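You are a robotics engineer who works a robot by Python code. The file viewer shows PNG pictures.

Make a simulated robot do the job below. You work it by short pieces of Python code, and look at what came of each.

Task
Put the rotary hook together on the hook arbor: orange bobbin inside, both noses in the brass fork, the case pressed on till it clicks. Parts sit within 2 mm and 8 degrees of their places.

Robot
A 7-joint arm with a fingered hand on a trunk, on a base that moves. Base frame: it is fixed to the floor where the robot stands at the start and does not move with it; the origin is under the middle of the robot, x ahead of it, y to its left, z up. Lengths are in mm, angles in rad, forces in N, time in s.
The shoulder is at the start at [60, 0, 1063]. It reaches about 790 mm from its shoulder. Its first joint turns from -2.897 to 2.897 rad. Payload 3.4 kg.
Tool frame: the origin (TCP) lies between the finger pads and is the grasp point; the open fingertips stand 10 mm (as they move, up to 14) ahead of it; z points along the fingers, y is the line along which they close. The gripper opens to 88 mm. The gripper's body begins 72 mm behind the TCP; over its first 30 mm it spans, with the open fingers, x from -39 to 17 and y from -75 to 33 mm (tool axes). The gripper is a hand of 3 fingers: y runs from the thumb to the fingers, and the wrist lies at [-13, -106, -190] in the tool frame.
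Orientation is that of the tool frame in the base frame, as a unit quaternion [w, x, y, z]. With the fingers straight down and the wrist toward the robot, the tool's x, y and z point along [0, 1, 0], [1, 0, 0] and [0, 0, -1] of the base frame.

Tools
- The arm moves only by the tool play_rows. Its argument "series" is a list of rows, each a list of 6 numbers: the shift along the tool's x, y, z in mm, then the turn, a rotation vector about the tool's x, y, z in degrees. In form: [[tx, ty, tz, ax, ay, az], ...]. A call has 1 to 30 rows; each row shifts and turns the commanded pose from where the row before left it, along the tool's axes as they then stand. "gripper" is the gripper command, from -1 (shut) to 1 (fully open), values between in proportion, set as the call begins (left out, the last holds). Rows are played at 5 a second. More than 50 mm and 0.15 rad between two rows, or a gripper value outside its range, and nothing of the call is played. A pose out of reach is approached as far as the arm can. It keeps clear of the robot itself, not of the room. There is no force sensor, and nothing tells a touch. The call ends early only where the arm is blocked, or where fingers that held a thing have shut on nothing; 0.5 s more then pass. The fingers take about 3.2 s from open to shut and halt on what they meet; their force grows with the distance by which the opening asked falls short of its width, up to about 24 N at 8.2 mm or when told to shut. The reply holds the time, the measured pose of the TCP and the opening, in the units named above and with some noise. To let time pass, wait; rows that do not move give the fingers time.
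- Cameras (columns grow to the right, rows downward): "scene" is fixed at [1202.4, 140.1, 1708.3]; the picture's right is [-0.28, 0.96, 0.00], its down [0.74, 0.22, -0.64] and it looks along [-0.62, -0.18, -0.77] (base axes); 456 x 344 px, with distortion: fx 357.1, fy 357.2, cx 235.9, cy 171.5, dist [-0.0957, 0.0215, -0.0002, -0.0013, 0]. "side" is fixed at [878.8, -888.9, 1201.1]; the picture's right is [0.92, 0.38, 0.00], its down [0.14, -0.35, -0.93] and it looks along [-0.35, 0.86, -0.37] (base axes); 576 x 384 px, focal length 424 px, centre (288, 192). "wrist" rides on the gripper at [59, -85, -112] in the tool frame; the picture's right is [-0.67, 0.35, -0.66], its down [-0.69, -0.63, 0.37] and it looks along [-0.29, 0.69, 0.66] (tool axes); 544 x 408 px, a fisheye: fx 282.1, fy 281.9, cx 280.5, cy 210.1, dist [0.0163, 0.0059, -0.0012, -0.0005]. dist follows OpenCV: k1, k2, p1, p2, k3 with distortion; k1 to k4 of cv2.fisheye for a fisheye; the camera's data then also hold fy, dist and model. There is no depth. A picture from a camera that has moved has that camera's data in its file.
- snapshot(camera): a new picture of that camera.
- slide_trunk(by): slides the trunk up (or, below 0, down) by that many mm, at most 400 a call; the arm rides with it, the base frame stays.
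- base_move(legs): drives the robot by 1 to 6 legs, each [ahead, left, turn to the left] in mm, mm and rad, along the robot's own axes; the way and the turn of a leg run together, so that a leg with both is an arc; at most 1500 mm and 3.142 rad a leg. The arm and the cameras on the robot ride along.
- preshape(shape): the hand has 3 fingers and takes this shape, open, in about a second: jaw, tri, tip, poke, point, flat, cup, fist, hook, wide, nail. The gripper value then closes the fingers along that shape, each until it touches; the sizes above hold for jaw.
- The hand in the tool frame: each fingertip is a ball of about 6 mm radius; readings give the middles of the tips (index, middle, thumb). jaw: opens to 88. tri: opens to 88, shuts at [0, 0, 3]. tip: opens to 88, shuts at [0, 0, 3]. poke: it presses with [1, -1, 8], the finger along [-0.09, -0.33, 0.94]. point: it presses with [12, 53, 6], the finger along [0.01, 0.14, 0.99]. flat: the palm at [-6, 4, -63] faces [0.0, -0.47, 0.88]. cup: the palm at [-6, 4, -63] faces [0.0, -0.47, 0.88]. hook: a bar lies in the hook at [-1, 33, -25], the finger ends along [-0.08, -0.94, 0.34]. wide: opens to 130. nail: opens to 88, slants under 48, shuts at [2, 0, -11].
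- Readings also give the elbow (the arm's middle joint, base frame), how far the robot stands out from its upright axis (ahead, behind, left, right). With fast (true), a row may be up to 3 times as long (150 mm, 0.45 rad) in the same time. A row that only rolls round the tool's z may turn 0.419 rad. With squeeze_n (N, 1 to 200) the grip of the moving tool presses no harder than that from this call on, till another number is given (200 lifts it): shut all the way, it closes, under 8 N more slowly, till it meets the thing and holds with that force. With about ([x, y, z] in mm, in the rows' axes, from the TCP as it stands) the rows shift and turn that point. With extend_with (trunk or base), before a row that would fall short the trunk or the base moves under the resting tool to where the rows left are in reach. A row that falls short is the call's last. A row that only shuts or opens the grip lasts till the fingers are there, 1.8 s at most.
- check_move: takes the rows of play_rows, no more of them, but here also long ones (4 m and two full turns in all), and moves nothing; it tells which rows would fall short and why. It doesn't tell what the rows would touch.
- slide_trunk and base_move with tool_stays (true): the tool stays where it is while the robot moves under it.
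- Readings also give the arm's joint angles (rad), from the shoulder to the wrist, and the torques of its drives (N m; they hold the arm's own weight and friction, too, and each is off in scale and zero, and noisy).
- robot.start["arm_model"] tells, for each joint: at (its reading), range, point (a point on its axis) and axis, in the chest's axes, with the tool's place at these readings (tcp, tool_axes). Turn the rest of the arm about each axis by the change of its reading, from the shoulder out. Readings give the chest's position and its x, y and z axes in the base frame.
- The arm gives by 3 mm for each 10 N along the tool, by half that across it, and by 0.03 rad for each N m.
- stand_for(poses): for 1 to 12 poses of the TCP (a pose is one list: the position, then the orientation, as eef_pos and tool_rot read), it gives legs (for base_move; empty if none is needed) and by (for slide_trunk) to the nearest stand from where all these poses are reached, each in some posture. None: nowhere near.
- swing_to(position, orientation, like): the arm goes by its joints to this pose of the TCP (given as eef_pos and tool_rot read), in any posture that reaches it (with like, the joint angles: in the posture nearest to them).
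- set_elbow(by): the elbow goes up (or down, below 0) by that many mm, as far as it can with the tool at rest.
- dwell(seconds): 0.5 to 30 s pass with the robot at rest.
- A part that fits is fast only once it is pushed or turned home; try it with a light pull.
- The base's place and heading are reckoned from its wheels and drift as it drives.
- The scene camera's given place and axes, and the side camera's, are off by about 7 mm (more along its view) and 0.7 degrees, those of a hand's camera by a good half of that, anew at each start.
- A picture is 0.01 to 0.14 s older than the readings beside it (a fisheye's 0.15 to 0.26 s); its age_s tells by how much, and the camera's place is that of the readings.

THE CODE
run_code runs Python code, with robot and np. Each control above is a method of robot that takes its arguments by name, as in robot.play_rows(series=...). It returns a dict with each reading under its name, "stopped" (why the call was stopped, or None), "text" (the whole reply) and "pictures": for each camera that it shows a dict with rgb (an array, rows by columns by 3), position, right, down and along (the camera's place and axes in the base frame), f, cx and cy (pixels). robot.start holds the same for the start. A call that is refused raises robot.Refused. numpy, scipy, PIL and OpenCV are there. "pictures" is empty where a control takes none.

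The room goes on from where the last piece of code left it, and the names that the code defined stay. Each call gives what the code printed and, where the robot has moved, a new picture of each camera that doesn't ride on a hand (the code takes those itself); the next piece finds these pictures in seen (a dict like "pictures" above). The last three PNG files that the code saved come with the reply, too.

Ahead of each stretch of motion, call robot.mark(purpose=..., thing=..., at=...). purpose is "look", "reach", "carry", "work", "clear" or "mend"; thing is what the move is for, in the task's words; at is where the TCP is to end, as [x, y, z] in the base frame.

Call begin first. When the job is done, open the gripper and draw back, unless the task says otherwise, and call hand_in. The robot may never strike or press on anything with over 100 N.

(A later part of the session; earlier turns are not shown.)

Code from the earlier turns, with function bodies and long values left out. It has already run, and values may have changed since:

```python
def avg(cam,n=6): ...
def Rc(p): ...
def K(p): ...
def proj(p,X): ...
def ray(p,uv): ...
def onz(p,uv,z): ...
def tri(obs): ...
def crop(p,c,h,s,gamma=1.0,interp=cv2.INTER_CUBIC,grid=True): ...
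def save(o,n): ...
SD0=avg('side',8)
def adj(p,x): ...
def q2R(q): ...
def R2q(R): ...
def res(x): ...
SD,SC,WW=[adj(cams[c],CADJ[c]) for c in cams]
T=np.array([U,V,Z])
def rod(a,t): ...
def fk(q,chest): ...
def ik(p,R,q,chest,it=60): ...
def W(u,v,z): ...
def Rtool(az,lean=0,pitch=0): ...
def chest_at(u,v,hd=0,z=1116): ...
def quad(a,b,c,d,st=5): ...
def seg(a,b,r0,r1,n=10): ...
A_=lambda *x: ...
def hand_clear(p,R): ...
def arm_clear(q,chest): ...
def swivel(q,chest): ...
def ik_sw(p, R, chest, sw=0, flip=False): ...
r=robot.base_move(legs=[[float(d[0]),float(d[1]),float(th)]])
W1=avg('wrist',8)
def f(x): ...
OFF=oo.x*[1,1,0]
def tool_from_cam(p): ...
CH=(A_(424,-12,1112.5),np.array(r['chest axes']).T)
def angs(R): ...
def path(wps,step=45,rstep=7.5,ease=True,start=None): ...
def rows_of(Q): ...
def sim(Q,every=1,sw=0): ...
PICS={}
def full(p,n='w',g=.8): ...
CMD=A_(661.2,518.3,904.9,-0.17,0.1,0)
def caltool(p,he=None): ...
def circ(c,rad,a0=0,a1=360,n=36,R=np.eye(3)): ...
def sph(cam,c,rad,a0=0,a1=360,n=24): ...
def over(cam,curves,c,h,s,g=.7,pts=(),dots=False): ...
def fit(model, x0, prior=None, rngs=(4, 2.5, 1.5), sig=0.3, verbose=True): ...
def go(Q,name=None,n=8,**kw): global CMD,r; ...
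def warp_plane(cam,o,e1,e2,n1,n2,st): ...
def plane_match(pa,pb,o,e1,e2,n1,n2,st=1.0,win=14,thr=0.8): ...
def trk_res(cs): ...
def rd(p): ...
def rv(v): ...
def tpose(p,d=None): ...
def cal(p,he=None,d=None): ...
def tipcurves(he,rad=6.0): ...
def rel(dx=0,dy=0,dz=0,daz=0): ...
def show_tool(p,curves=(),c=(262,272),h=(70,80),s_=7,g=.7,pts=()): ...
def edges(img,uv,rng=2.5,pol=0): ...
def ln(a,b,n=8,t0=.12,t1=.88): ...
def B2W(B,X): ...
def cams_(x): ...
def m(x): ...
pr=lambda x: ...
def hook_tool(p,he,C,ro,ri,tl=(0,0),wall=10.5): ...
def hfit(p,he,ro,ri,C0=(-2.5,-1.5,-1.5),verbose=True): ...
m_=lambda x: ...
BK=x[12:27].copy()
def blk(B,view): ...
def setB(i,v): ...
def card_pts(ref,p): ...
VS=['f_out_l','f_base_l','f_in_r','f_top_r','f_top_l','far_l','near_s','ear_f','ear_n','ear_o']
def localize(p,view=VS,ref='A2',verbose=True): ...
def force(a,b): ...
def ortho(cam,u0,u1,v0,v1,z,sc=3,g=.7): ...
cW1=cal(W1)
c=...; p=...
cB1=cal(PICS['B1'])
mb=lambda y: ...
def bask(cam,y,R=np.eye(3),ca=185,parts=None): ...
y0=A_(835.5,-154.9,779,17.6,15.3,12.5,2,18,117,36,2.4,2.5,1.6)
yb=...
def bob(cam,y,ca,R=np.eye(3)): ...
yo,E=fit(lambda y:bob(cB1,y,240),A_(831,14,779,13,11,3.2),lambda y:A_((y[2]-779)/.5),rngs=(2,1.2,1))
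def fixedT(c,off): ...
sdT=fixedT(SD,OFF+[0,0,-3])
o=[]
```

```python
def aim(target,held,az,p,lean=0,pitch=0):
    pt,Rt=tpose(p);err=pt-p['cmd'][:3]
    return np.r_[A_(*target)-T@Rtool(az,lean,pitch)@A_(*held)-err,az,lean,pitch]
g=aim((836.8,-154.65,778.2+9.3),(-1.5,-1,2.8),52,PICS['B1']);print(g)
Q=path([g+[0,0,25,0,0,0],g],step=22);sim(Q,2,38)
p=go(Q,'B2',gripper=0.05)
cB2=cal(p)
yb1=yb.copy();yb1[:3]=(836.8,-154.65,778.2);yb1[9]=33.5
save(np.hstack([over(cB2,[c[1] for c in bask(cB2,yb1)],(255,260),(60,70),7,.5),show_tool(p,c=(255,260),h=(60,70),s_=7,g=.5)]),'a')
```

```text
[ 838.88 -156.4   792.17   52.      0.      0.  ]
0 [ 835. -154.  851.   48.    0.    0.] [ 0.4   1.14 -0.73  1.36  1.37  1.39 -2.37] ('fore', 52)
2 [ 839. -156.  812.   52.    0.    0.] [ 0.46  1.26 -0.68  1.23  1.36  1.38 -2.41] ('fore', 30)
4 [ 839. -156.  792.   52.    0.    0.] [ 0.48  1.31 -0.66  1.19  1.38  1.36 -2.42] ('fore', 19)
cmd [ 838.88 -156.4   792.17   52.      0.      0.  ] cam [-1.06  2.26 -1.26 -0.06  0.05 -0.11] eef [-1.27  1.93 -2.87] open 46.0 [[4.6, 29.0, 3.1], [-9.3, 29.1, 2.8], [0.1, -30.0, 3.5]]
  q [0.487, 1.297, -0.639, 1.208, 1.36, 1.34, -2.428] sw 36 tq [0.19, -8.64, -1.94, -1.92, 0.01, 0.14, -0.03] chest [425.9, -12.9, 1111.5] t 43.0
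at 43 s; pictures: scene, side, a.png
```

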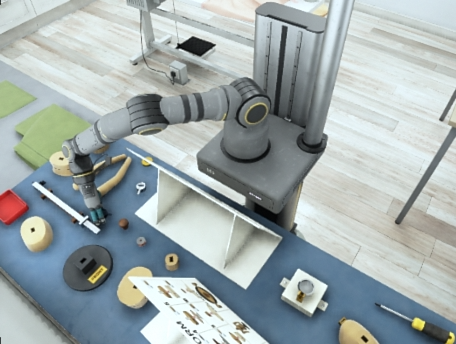

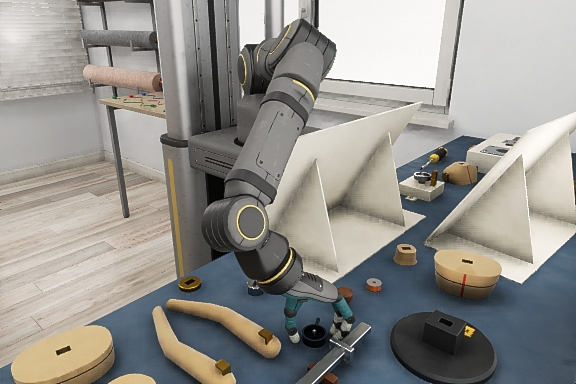

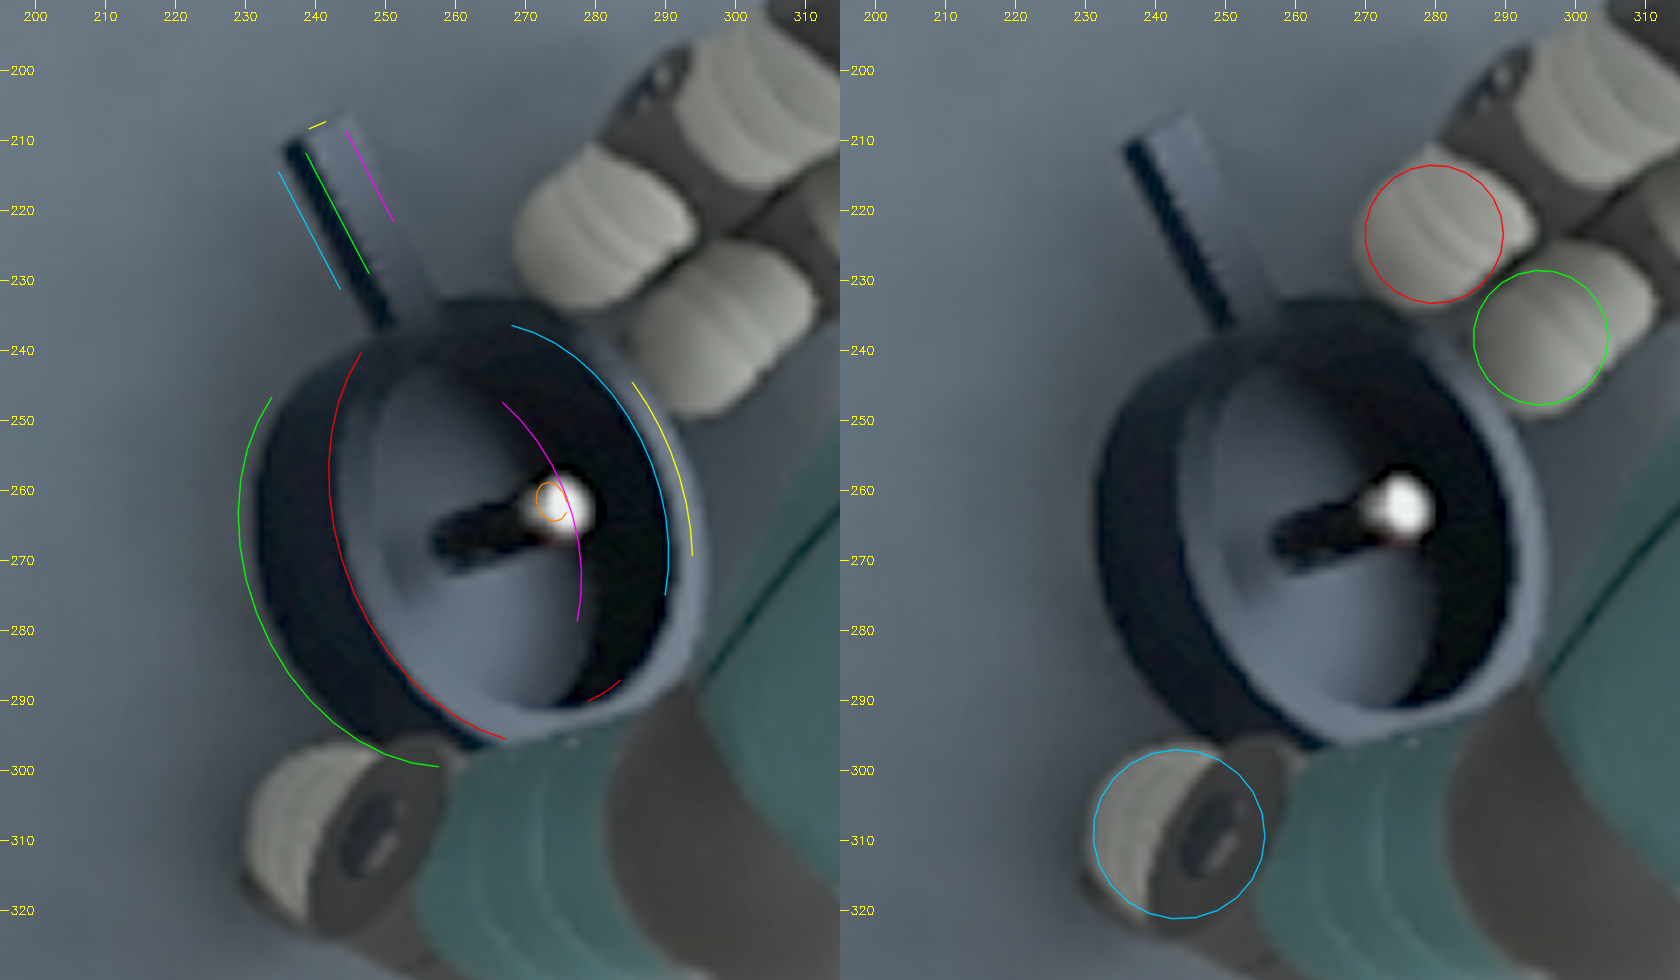

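```python
print('push',force(PICS['B1'],PICS['B2']),arm_clear(r['joint angles'],CH))
sd=avg('side',6);save(np.hstack([crop(sd,(325,330),(50,50),8,.7),crop(SD0,(325,330),(50,50),8,.7)]),'a')
full(PICS['B2'])
save(np.hstack([ortho(c,790,930,-230,-80,805,4) for c in (cW1,cB1,cB2)]),'b')
print(tri([(cB1,(262.5,221)),(cW1,(157,249))]))
```

```text
push [-0.65  1.02 -0.66] {'wrist': 146, 'palm': 169, 'cam': 109, 'fing': 162, 'fore': 20, 'upper': 68}
(array([ 879.3 , -102.36,  803.63]), [array([-1.46, -0.95]), array([ 0.76, -0.07])])
at 43 s; pictures: a.png, w.png, b.png
```

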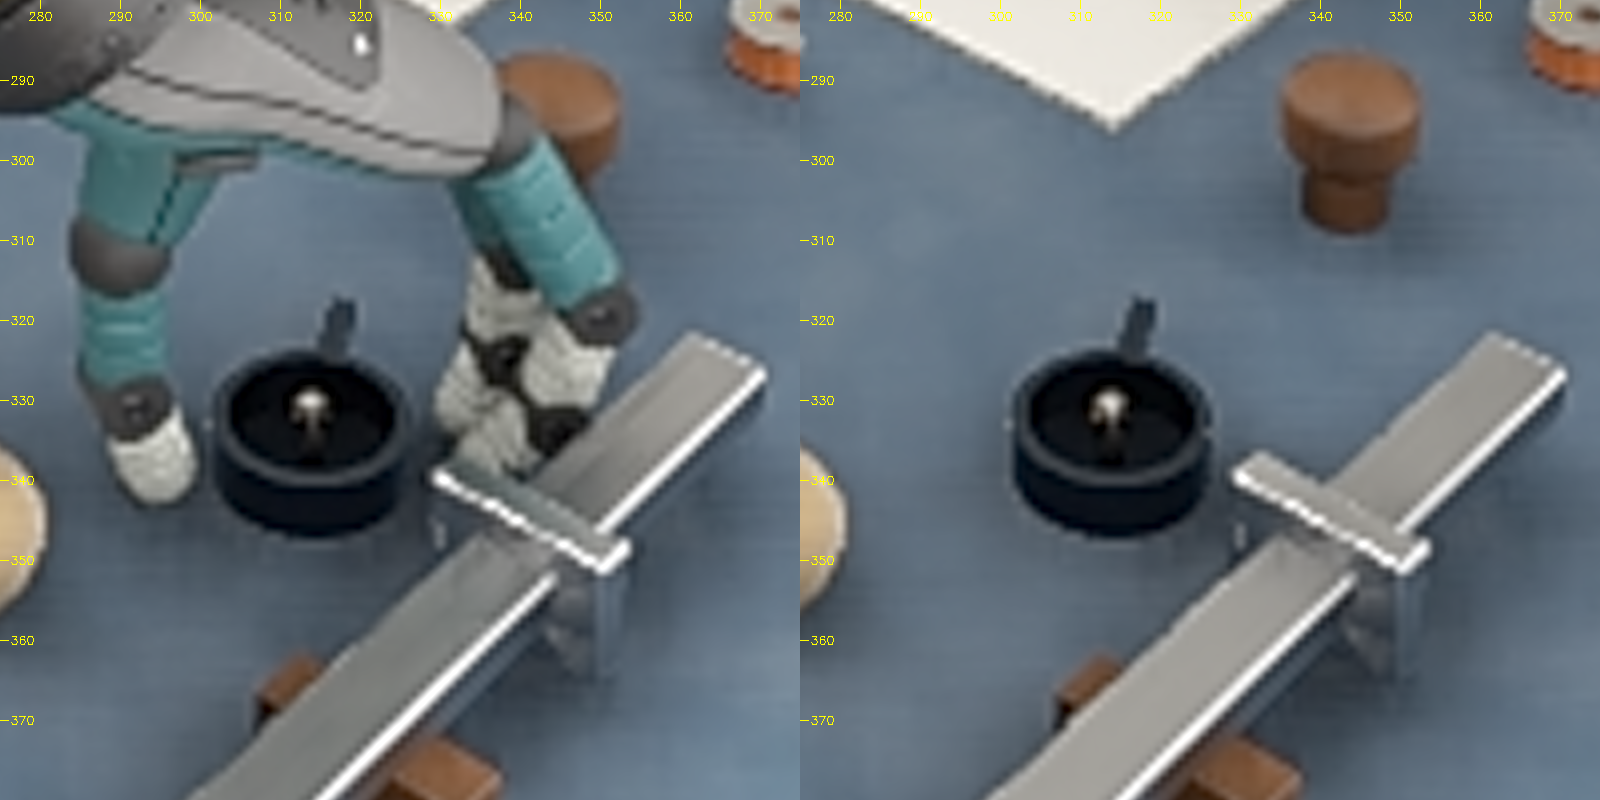

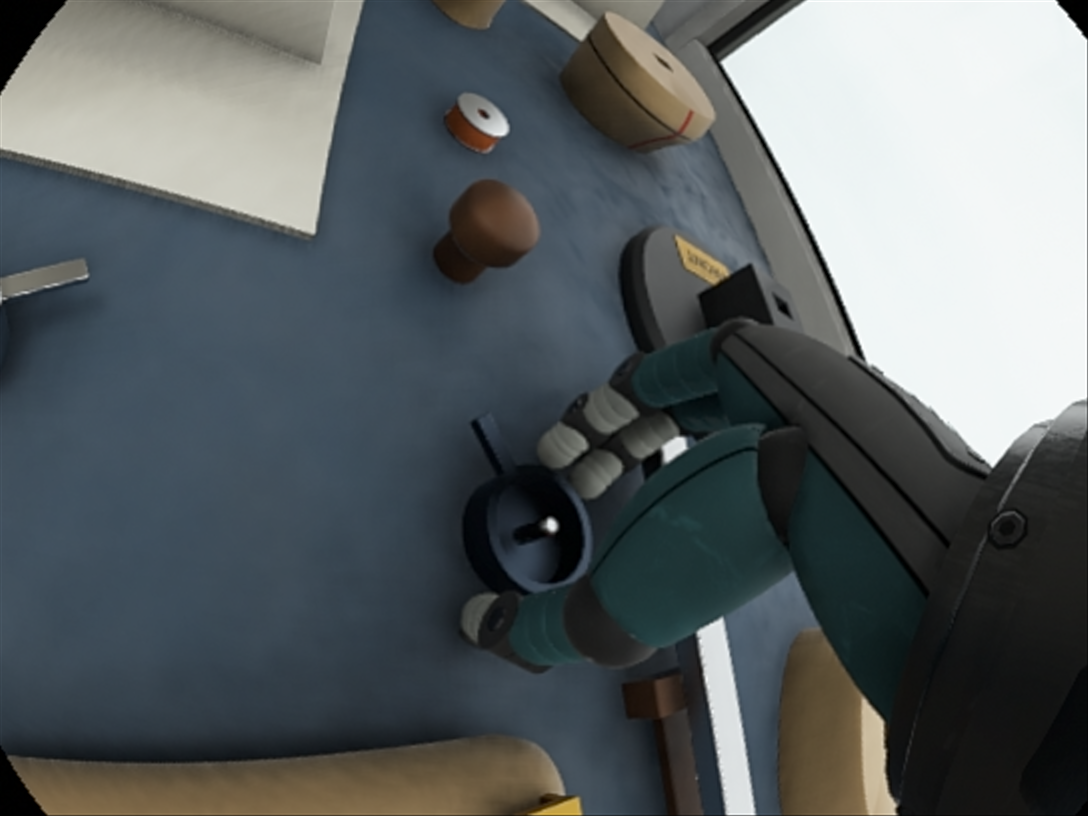

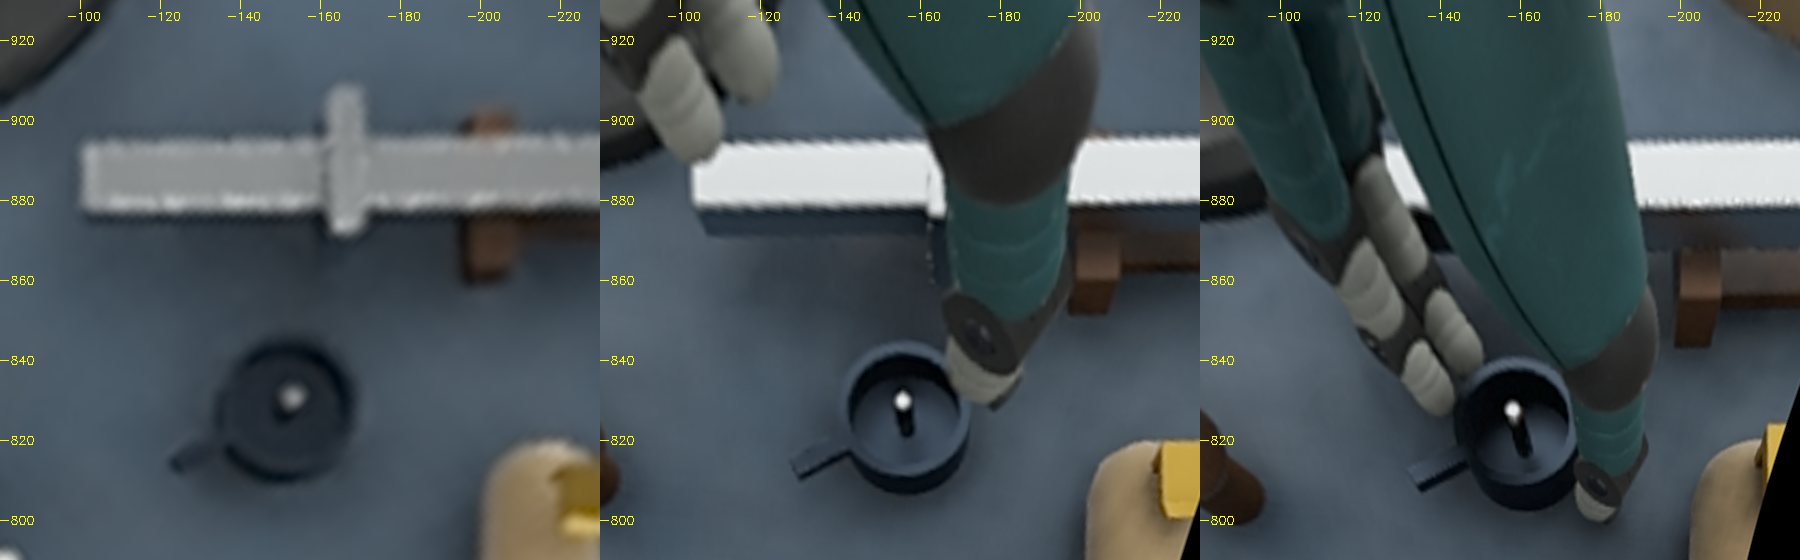

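```python
RD=np.diag([1,-1,-1.])
ct=caltool(PICS['B2'])
# tool-frame azimuths (with RD): camera at 55 deg, nose at 90-(nose-yaz) negated
pt,Rt=tpose(PICS['B2']);yt=yb1.copy();yt[:3]=Rt.T@(yb1[:3]-pt)+[0,0,-1.3];yt[8]=118.2-52-90;yt[11]=2.8
PB=['top_near','bot_near','in_far','in_r','top_far','post','nose_tl','nose_bl','nose_tr']
yt,E=fit(lambda y:bask(ct,y,RD,35,PB),yt,lambda y:A_((y[3]-17.9)/.02,(y[6]-2),(y[9]-33.5)),rngs=(2,1.2,1))
p=go([CMD+[0,0,0.8,0,0,0]]*5,'B3',gripper=-1,squeeze_n=8)
print('push',force(PICS['B2'],p))
ct=caltool(p)
yt3,E=fit(lambda y:bask(ct,y,RD,35,PB),yt,lambda y:A_((y[3]-17.9)/.02,(y[6]-2),(y[9]-33.5)),rngs=(2,1.2,1))
save(show_tool(p,[c[1] for c in bask(ct,yt3,RD,35,PB)],c=(260,260),h=(55,65),s_=8,g=.5),'a')
```

```text
fit [  0.27  -1.63  10.22  17.9   15.25  12.09   2.    15.52 -24.75  33.5
   2.92   3.63   1.58] 
 sd [0.18 0.26 0.46 0.02 0.1  0.16 1.   0.19 0.96 1.   0.46 0.13 0.06] rms px [0.24, 0.22, 0.2, 0.27, 0.16, 0.08, 0.13, 0.11, None]
cmd [ 838.88 -156.4   792.97   52.      0.      0.  ] cam [-1.9   0.12 -2.26 -0.05 -0.12 -0.09] eef [-2.31  1.57 -2.67] open 28.0 [[4.4, 18.8, 2.6], [-10.3, 19.1, 2.8], [0.0, -23.2, 2.5]]
  q [0.487, 1.297, -0.641, 1.208, 1.358, 1.344, -2.428] sw 37 tq [0.49, -9.14, -2.34, -2.57, 0.1, 0.1, -0.05] chest [426.0, -12.9, 1111.4] t 45.7
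push [ 0.68 -1.24  0.51]
fit [ -0.5   -1.59  10.34  17.9   15.13  12.09   2.    15.56 -23.79  33.5
   2.67   3.64   1.6 ] 
 sd [0.2  0.29 0.52 0.02 0.13 0.17 1.   0.21 0.97 1.   0.47 0.13 0.06] rms px [0.25, 0.17, 0.14, None, 0.11, 0.09, 0.12, 0.07, None]
at 46 s; pictures: scene, side, a.png
```

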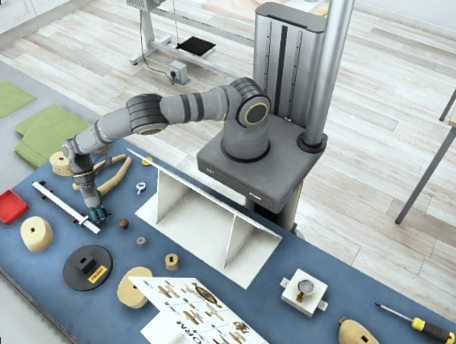

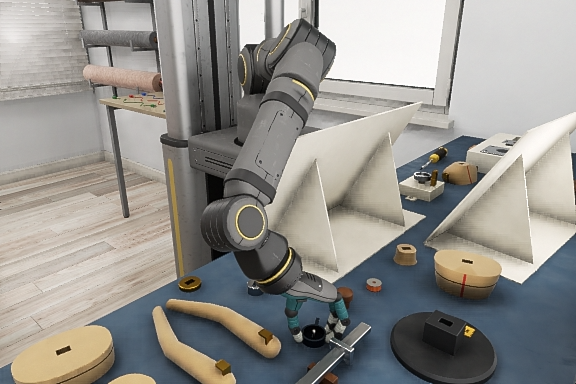

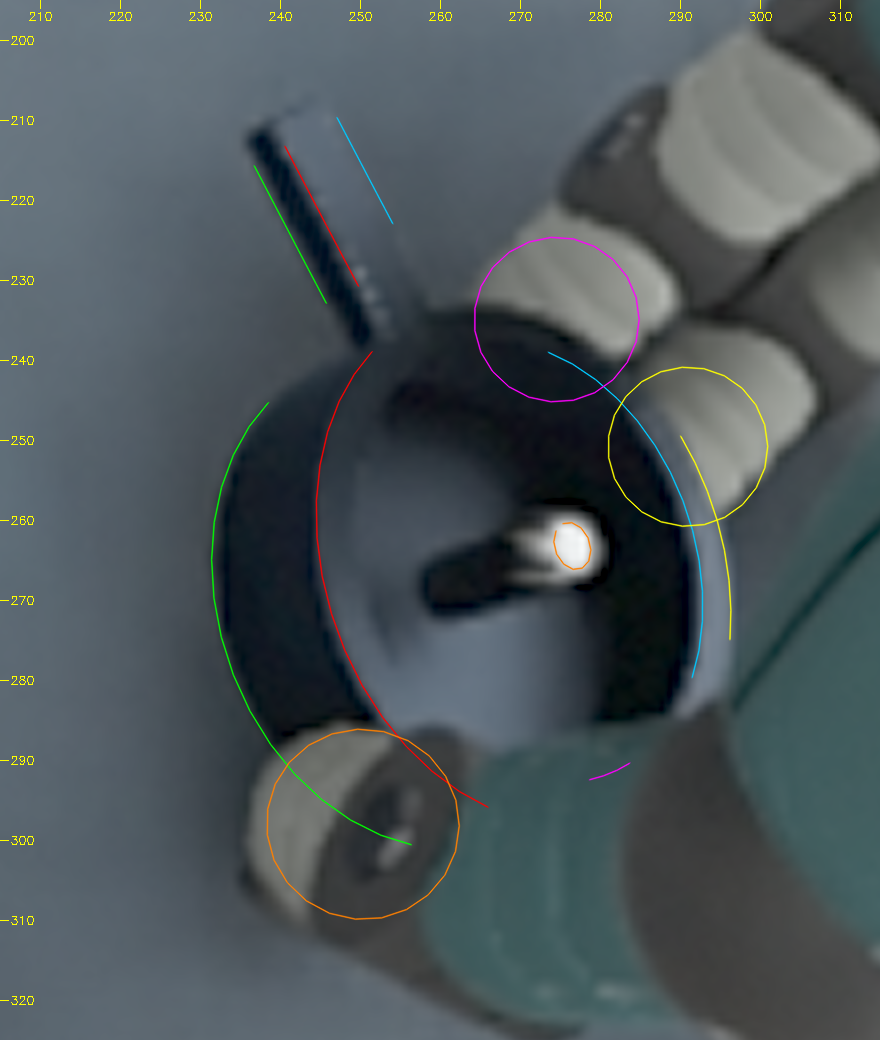

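```python
sd3=dict(sdT);sd3['rgb']=avg('side',8)['rgb']
pt,Rt=tpose(PICS['B3']);Cb=pt+Rt@yt3[:3]
C=onz(sd3,(313.8,331.9),779+12.2)-[0,0,12.2];sh=C-Cb
save(np.hstack([over(sd3,[sph(sd3,pt+Rt@x+sh,6) for x in r['fingertips']]+[circ(C,17.9)],(316,328),(32,32),12,.6),crop(sd3,(316,328),32,12,.6)]),'a')
```

```text
at 46 s; pictures: a.png
```

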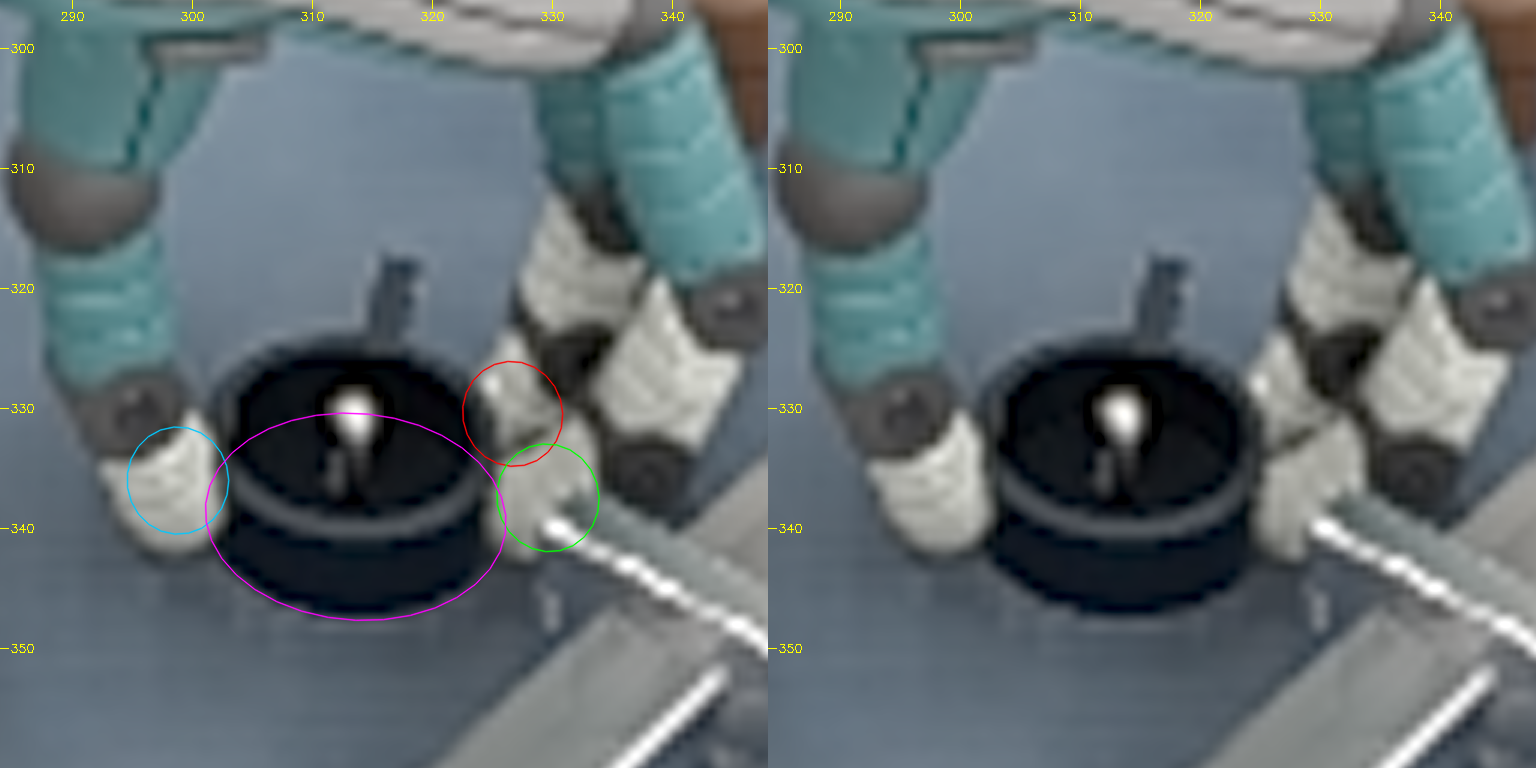

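```python
robot.mark(purpose='mend',thing='basket of the rotary hook',at=[float(x) for x in W(837,-155,795)])
p=go([CMD,CMD,CMD+[0,0,2.4,0,0,0],CMD+[0,0,4.8,0,0,0]],'B4',gripper=-0.05)
ct=caltool(p);y_=yt3.copy();y_[2]+=4
PB2=['top_near','bot_near','in_far','top_far','post','nose_tl','nose_bl']
prb=lambda y:A_((y[3]-17.9)/.02,(y[6]-2),(y[9]-33.5),(y[10]-2.4)/.1)
yt4,E=fit(lambda y:bask(ct,y,RD,25,PB2),y_,prb,rngs=(3,1.5,1))
sd3['rgb']=avg('side',8)['rgb']
save(np.hstack([show_tool(p,[c[1] for c in bask(ct,yt4,RD,25,PB2)],c=(260,260),h=(55,64),s_=6,g=.5),crop(sd3,(316,328),32,12,.6)]),'a')
```

```text
cmd [ 838.88 -156.4   797.77   52.      0.      0.  ] cam [-2.95  1.15 -2.11  0.02 -0.13 -0.06] eef [-4.13  1.03 -2.37] open 42.1 [[5.0, 27.3, 2.9], [-9.3, 26.5, 3.0], [0.2, -27.5, 3.1]]
  q [0.469, 1.299, -0.672, 1.211, 1.381, 1.365, -2.426] sw 38 tq [0.38, -9.68, -2.42, -2.67, 0.2, 0.49, -0.01] chest [425.6, -12.6, 1113.0] t 48.4
fit [ -1.34   1.93  15.28  17.9   15.38  12.01   2.    15.45 -23.17  33.5
   2.42   3.69   1.52] 
 sd [0.19 0.27 0.49 0.02 0.11 0.16 1.   0.2  0.32 1.   0.1  0.15 0.06] rms px [0.21, 0.19, 0.12, 0.16, 0.15, 0.23, 0.06]
at 48 s; pictures: scene, side, a.png
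```

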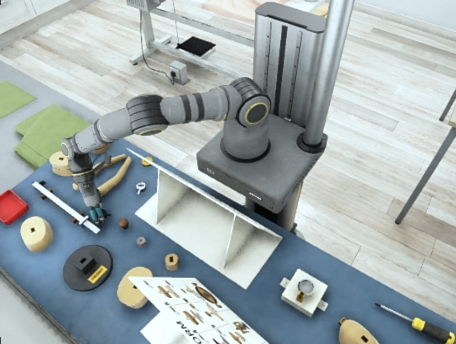

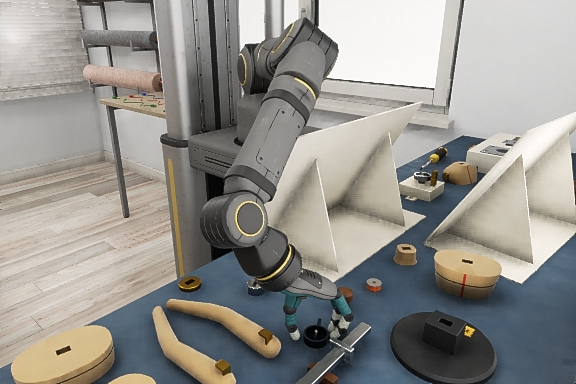

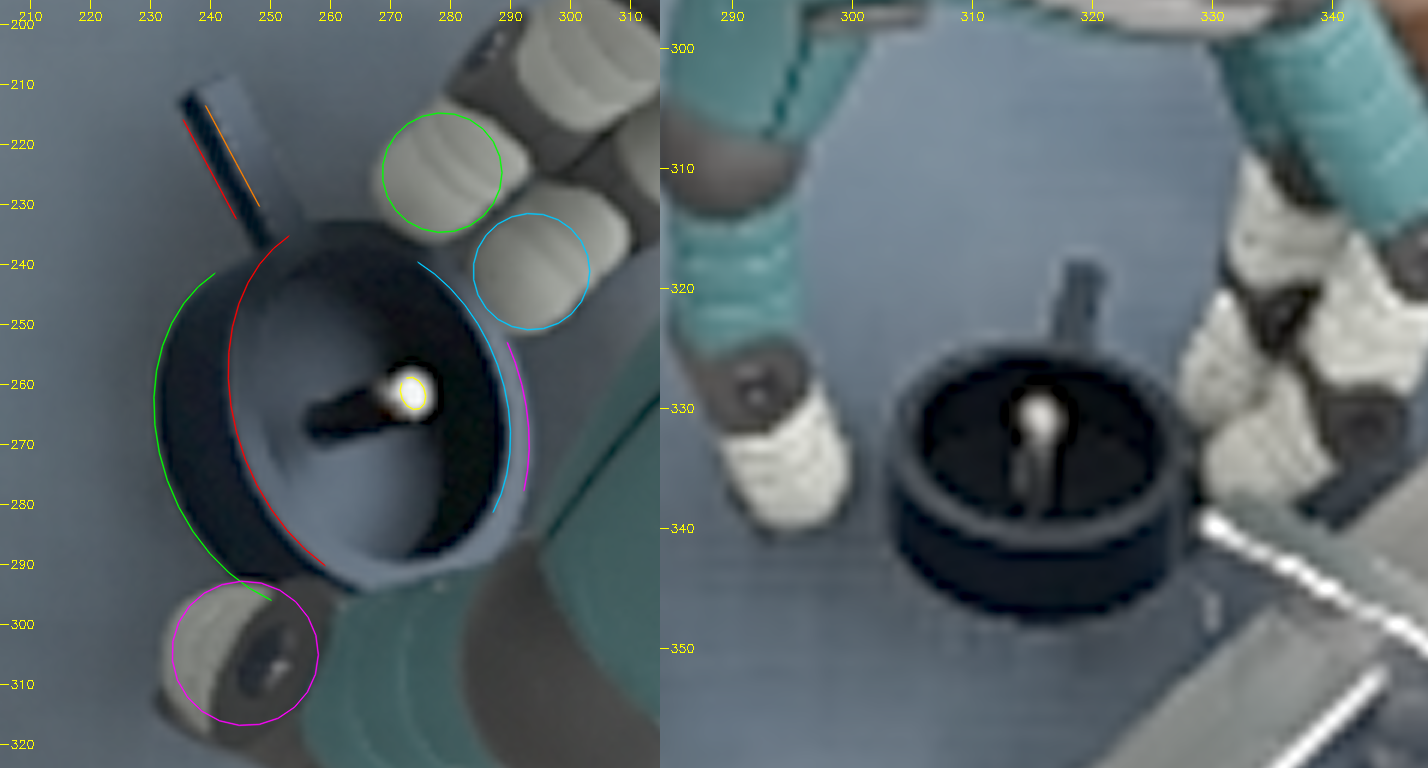

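```python
g=rel(0,2.5,1.3)
p=go([g]*5,'B5',gripper=-1,squeeze_n=8)
ct=caltool(p);y_=yt4.copy();y_[:3]=(-1,-1.5,14)
yt5,E=fit(lambda y:bask(ct,y,RD,20,PB2),y_,prb,rngs=(3,1.5,1))
sd3['rgb']=avg('side',8)['rgb']
save(np.hstack([show_tool(p,[c[1] for c in bask(ct,yt5,RD,20,PB2)],c=(260,260),h=(55,64),s_=6,g=.5),crop(sd3,(316,328),32,12,.6)]),'a')
```

```text
cmd [ 840.42 -154.43  796.47   52.      0.      0.  ] cam [-1.84  2.17 -2.31 -0.11 -0.15 -0.08] eef [-2.48  0.82 -3.27] open 30.0 [[5.6, 19.5, 2.8], [-9.3, 19.6, 3.1], [-0.1, -21.8, 2.6]]
  q [0.466, 1.299, -0.668, 1.215, 1.382, 1.358, -2.426] sw 38 tq [0.36, -9.75, -2.36, -2.55, 0.21, 0.46, -0.02] chest [425.6, -12.5, 1113.0] t 50.4
fit [ -2.12  -0.05  14.63  17.9   15.35  12.19   2.    15.77 -24.15  33.5
   2.4    3.8    1.59] 
 sd [0.2  0.29 0.53 0.02 0.13 0.18 1.   0.21 0.31 1.   0.1  0.14 0.06] rms px [0.3, 0.11, 0.23, 0.18, 0.1, 0.16, 0.07]
at 50 s; pictures: scene, side, a.png
```

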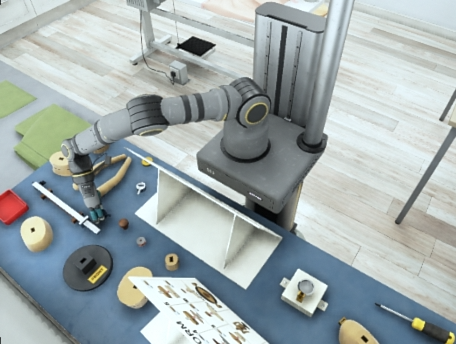

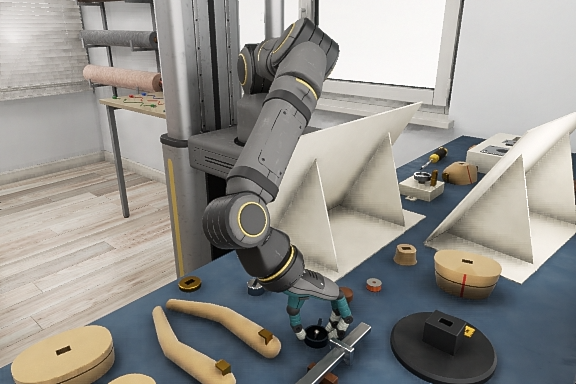

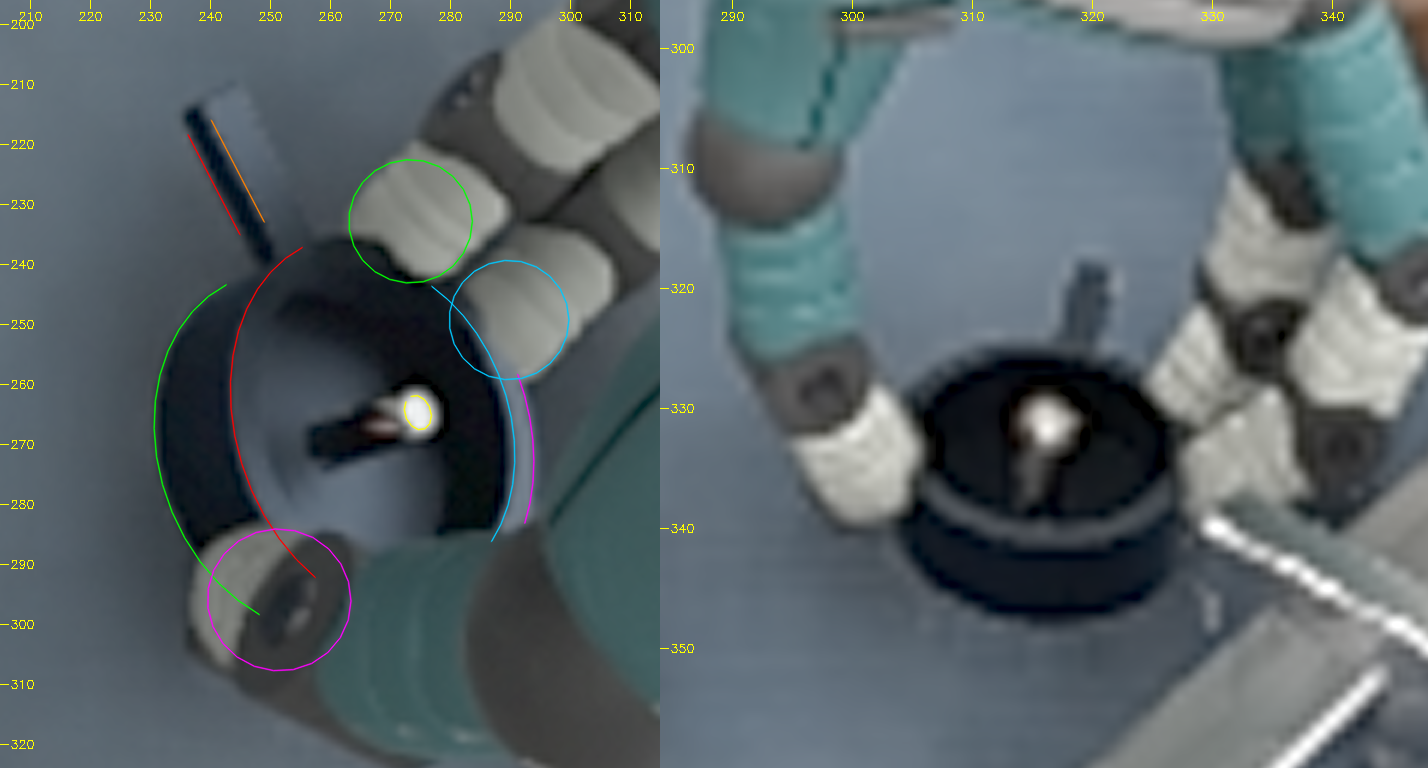

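```python
robot.mark(purpose='carry',thing='basket of the rotary hook',at=[float(x) for x in W(697,480,842)])
p=go(path([CMD+[0,0,20,0,0,0]],step=9),'B6')
ct=caltool(p)
yt6,E=fit(lambda y:bask(ct,y,RD,20,PB2),yt5,prb,rngs=(3,1.5,1))
save(show_tool(p,[c[1] for c in bask(ct,yt5,RD,20,PB2)],c=(260,260),h=(55,64),s_=6,g=.5),'a')
if np.linalg.norm(yt6[:3]-yt5[:3])<1.5 and r['opening']>26:
    Q=path([(840,-154,900,52),(835,-148,1030,46),(822,-70,1125,28),(800,130,1145,0),(770,350,1135,-25),(715,468,1035,-50),(699.5,479,900,-65)],step=42)
    print(len(Q));sim(Q,4,0)
    p=go(Q,'A7');full(p)
    pt,Rt=localize(p)
    c=cal(p);ct=caltool(p)
    save(np.hstack([over(c,[circ(BK[:3]+[0,0,23.7],22),circ(BK[:3]+[0,0,23.7],18.4)],(235,260),(70,70),6),show_tool(p,[c[1] for c in bask(ct,yt6,RD,20,PB2)],c=(235,260),h=(70,70),s_=6,g=.5)]),'b')
```

```text
cmd [ 840.42 -154.43  816.47   52.      0.      0.  ] cam [-1.8   0.43 -1.84 -0.12 -0.11 -0.02] eef [-1.19 -0.42 -2.47] open 30.0 [[5.6, 19.5, 2.8], [-9.3, 19.6, 3.1], [-0.1, -21.8, 2.6]]
  q [0.454, 1.244, -0.681, 1.248, 1.36, 1.377, -2.414] sw 38 tq [0.42, -9.63, -2.31, -2.8, 0.24, 0.53, -0.01] chest [425.6, -12.6, 1113.0] t 52.1
fit [ -2.38   0.18  15.11  17.9   15.39  12.27   2.    15.85 -23.99  33.5
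   2.44   3.74   1.59] 
 sd [0.22 0.32 0.57 0.02 0.13 0.2  1.   0.22 0.33 1.   0.11 0.15 0.06] rms px [0.29, 0.19, 0.26, 0.19, 0.1, 0.26, 0.1]
28
0 [ 840. -154.  837.   52.    0.    0.] [ 0.87  1.05  0.    1.27  0.72  1.1  -2.2 ] ('fore', 79)
4 [ 837. -151.  999.   48.    0.    0.] [ 0.87  0.67  0.    1.36  0.67  1.29 -1.96] ('cam', 105)
8 [ 822.  -68. 1125.   28.    0.    0.] [ 0.77  0.12  0.    1.72  0.67  1.16 -1.48] ('fing', 97)
12 [ 804.   91. 1144.    5.    0.    0.] [ 0.26 -0.39  0.    2.18  0.29  0.76 -0.49] ('fing', 104)
16 [ 786.  252. 1142.  -13.    0.    0.] [-0.55 -0.35  0.    2.15 -0.56  0.93  1.03] ('fing', 99)
20 [ 750.  405. 1113.  -34.    0.    0.] [-1.04  0.14 -0.01  1.75 -0.66  1.36  1.81] ('fing', 101)
24 [706. 475. 983. -57.   0.   0.] [-1.18  0.61 -0.    1.51 -0.52  1.45  2.36] ('fing', 73)
27 [700. 479. 900. -65.   0.   0.] [-1.18  0.83 -0.    1.45 -0.47  1.37  2.53] ('fing', 85)
cmd [699.5 479.  900.  -65.    0.    0. ] cam [-2.23 -1.13 -2.07  0.28  0.16  0.23] eef [-2.16 -1.01 -2.8 ] open 30.0 [[5.6, 19.5, 2.8], [-9.3, 19.6, 3.1], [-0.1, -21.8, 2.6]]
  q [-0.679, 0.976, 0.733, 1.466, -0.963, 1.587, 2.806] sw -34 tq [0.28, -8.81, 2.12, -2.98, -0.09, 0.61, -0.02] chest [424.8, -10.3, 1111.8] t 59.4
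fit [ 0.79 -0.14 -0.62 -0.   -0.    0.  ] 
 sd [0.13 0.12 0.17 0.   0.   0.  ] rms px [0.27, 0.31, 0.4, 0.08, 0.29, 0.57, 0.08, 0.24, 0.27, 0.13]
d [ 0.79 -0.14 -0.62] [-0.02 -0.19  0.18] card n 46 rms 0.07335710611255758 pose-cmd [-1.4  -1.21 -3.05]
at 59 s; pictures: scene, side, a.png, w.png, b.png
```

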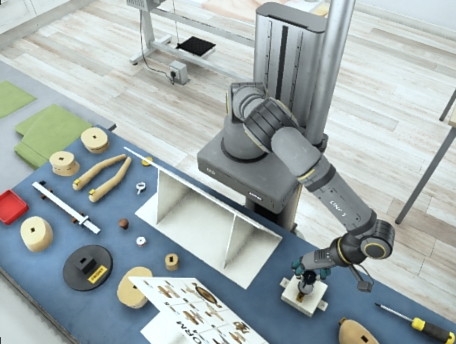

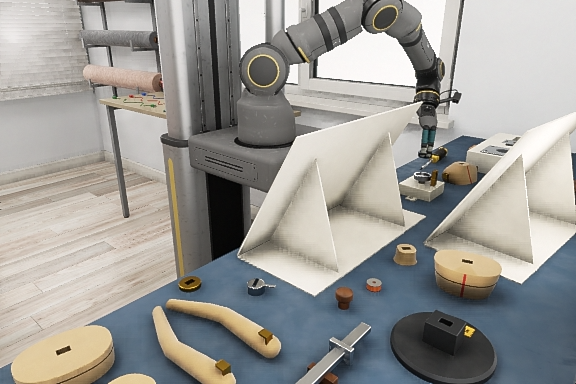

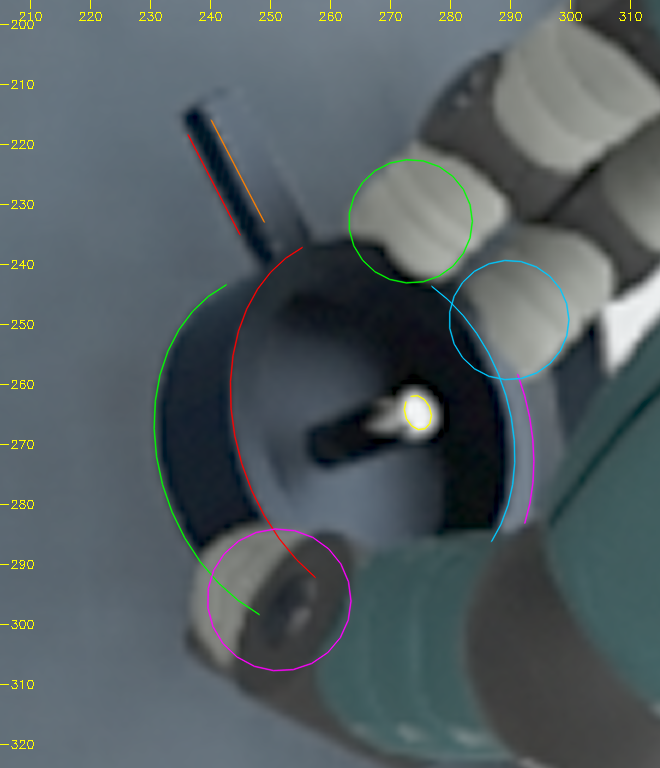

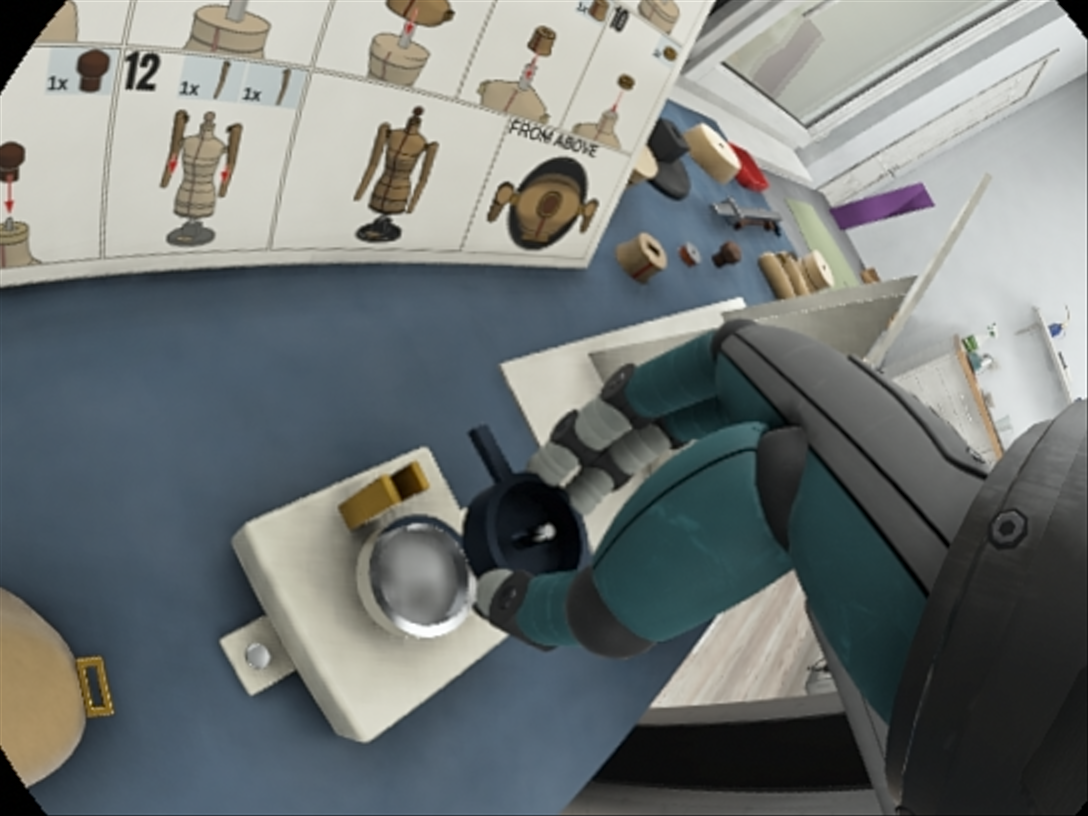

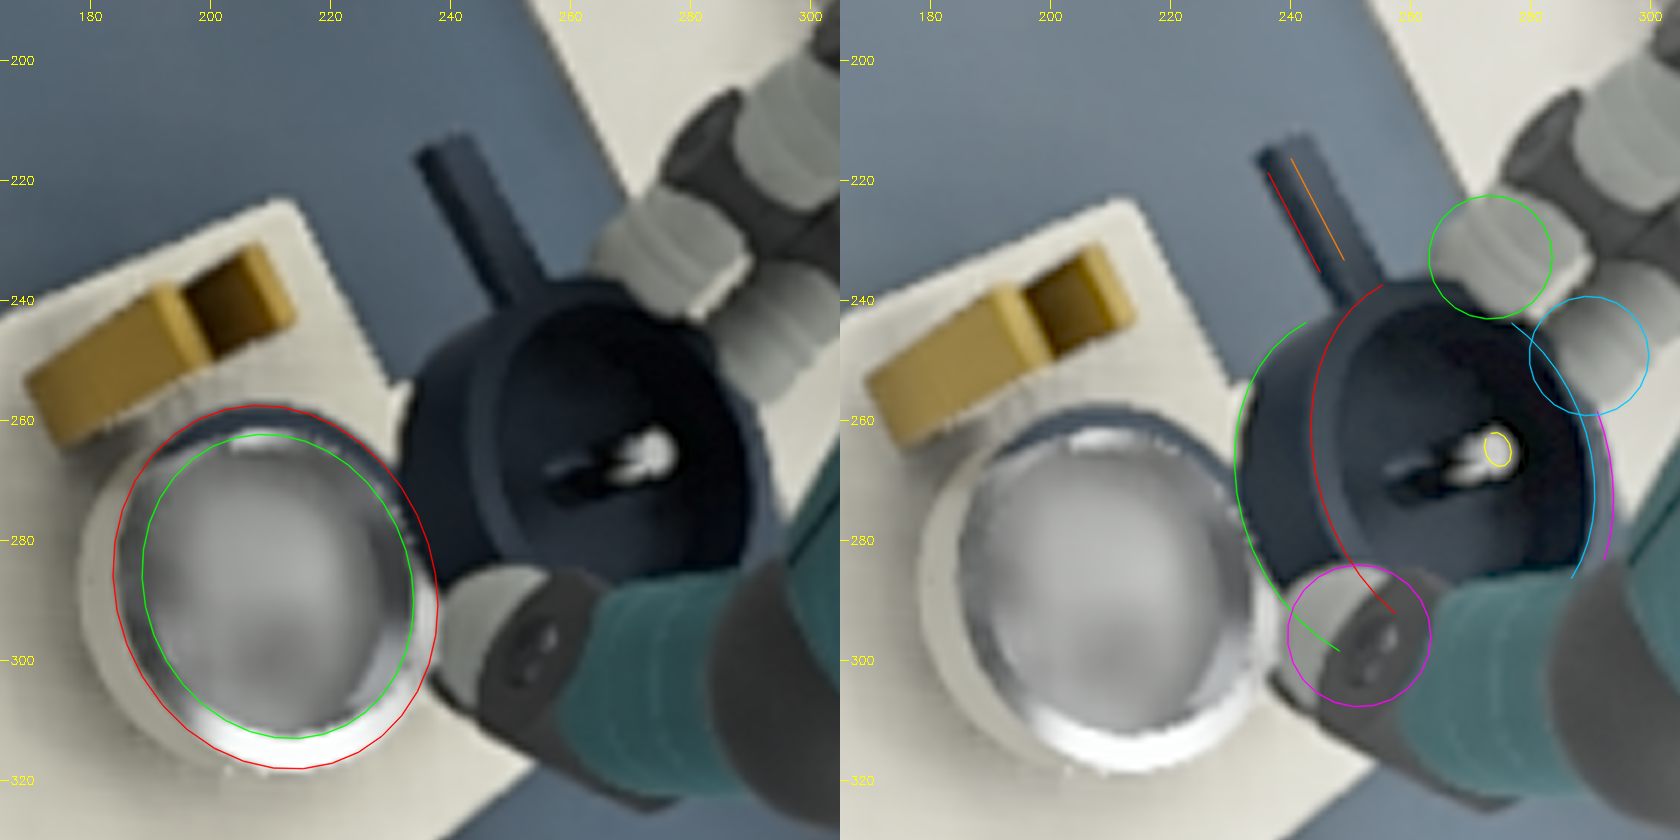

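```python
def bfit(p,y0,ro=17.85,verbose=True):
    ct=caltool(p)
    def mdl(y):
        R=rv(A_(y[13],y[14],0))@RD
        L=bask(ct,y,R,10,['top_near','bot_near','top_far','nose_bl','nose_tr']);L[2]=(ct,circ(y[:3]+y[5]*R[:,2],y[3],215,232,5,R),0);L[4]=(ct,L[4][1],0)
        L[1]=(ct,circ(y[:3],y[3],-25,35,12,R),-1)
        return L+[(ct,circ(y[:3]+y[5]*R[:,2],y[3],-50,-35,5,R),-1),(ct,circ(y[:3]+y[7]*R[:,2],y[12],130,300,8,R),1),(ct,circ(y[:3]+y[5]*R[:,2],y[4],180,230,8,R),-1)]
    y0=np.r_[y0,0,0][:15]
    y,E=fit(mdl,y0,lambda y:np.r_[(y[3]-ro)/.02,(y[4]-15.35)/.1,(y[5]-12.1)/.1,y[6]-2,(y[7]-15.6)/.15,y[9]-33.5,(y[10]-2.45)/.1,(y[11]-3.3)/.3,(y[12]-1.6)/.2,y[13:]/.03],rngs=(2,1.2,1),verbose=verbose)
    return y,mdl(y),E
yt7,cv_,E=bfit(PICS['A7'],yt6);print('tilt',yt7[13:]*57.3)
def bstate(p,y):
    pt,Rt=tpose(p);R=Rt@rv(A_(y[13],y[14],0))@RD;C=pt+Rt@y[:3];Rn=R@rod([0,0,1],np.radians(y[8]));Rb=rod([0,0,1],np.radians(BK[3]))
    c=Rb.T@(C-BK[:3]);n=Rb.T@(C+Rn@[30,0,y[5]-2.5]-BK[:3]);az=np.degrees(np.arctan2(Rn[1,0],Rn[0,0]))-BK[3]
    print('bottom',c,'nose',n,'az',round(az,2),'up',R[:,2]*57.3);return c,n,az
c,n,az=bstate(PICS['A7'],yt7)
g=CMD+[-c[0],-c[1],-(n[2]-45),-az,0,0]
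p=go(path([g+[0,0,15,0,0,0],g],step=14),'A8')
localize(p,verbose=False);yt8,cv_,E=bfit(p,yt7);c,n,az=bstate(p,yt8)
cc=cal(p)
save(np.hstack([over(cc,[circ(BK[:3]+[0,0,23.7],22),circ(BK[:3]+[0,0,23.7],18.4)]+blk(BK,VS),(250,255),(55,65),7),show_tool(p,[c_[1] for c_ in cv_],c=(250,255),h=(55,65),s_=7,g=.5,pts=np.vstack(E))]),'b')
```

```text
fit [ -2.2   -0.57  14.16  17.85  15.36  12.1    2.    15.49 -22.82  33.5
   2.47   3.48   1.56   0.    -0.02] 
 sd [0.23 0.46 0.51 0.02 0.09 0.09 1.   0.16 0.53 1.   0.09 0.22 0.12 0.01
 0.01] rms px [0.17, 0.23, 0.12, 0.17, 0.14, 0.3, 0.12, 0.23]
tilt [ 0.06 -1.1 ]
bottom [ 0.43 -2.05 74.96] nose [30.59 -1.07 83.99] az 1.77 up [ 1.08  0.36 57.29]
cmd [699.07 481.05 861.01 -66.77   0.     0.  ] cam [-2.39  0.75 -0.33 -0.   -0.37  0.16] eef [-1.19  0.21 -1.91] open 30.0 [[5.6, 19.5, 2.8], [-9.3, 19.6, 3.1], [-0.1, -21.8, 2.6]]
  q [-0.707, 1.077, 0.707, 1.415, -0.997, 1.553, 2.866] sw -35 tq [0.35, -9.11, 2.18, -2.72, -0.09, 0.58, -0.05] chest [424.9, -10.3, 1111.5] t 61.3
d [ 0.42 -0.68 -0.56] [-0.08 -0.13  0.06] card n 35 rms 0.15228730453437345 pose-cmd [-1.37 -0.2  -1.69]
fit [ -1.51  -1.48  13.13  17.85  15.36  12.14   2.    15.51 -22.53  33.5
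   2.46   3.37   1.53   0.01  -0.01] 
 sd [0.41 0.7  0.76 0.02 0.09 0.1  1.   0.15 0.56 1.   0.09 0.21 0.12 0.01
 0.01] rms px [0.19, None, 0.1, 0.12, 0.18, 0.22, 0.09, 0.2]
bottom [ 0.45  2.23 38.35] nose [30.5   2.19 47.84] az 0.06 up [ 0.28 -0.43 57.3 ]
at 61 s; pictures: scene, side, b.png
```

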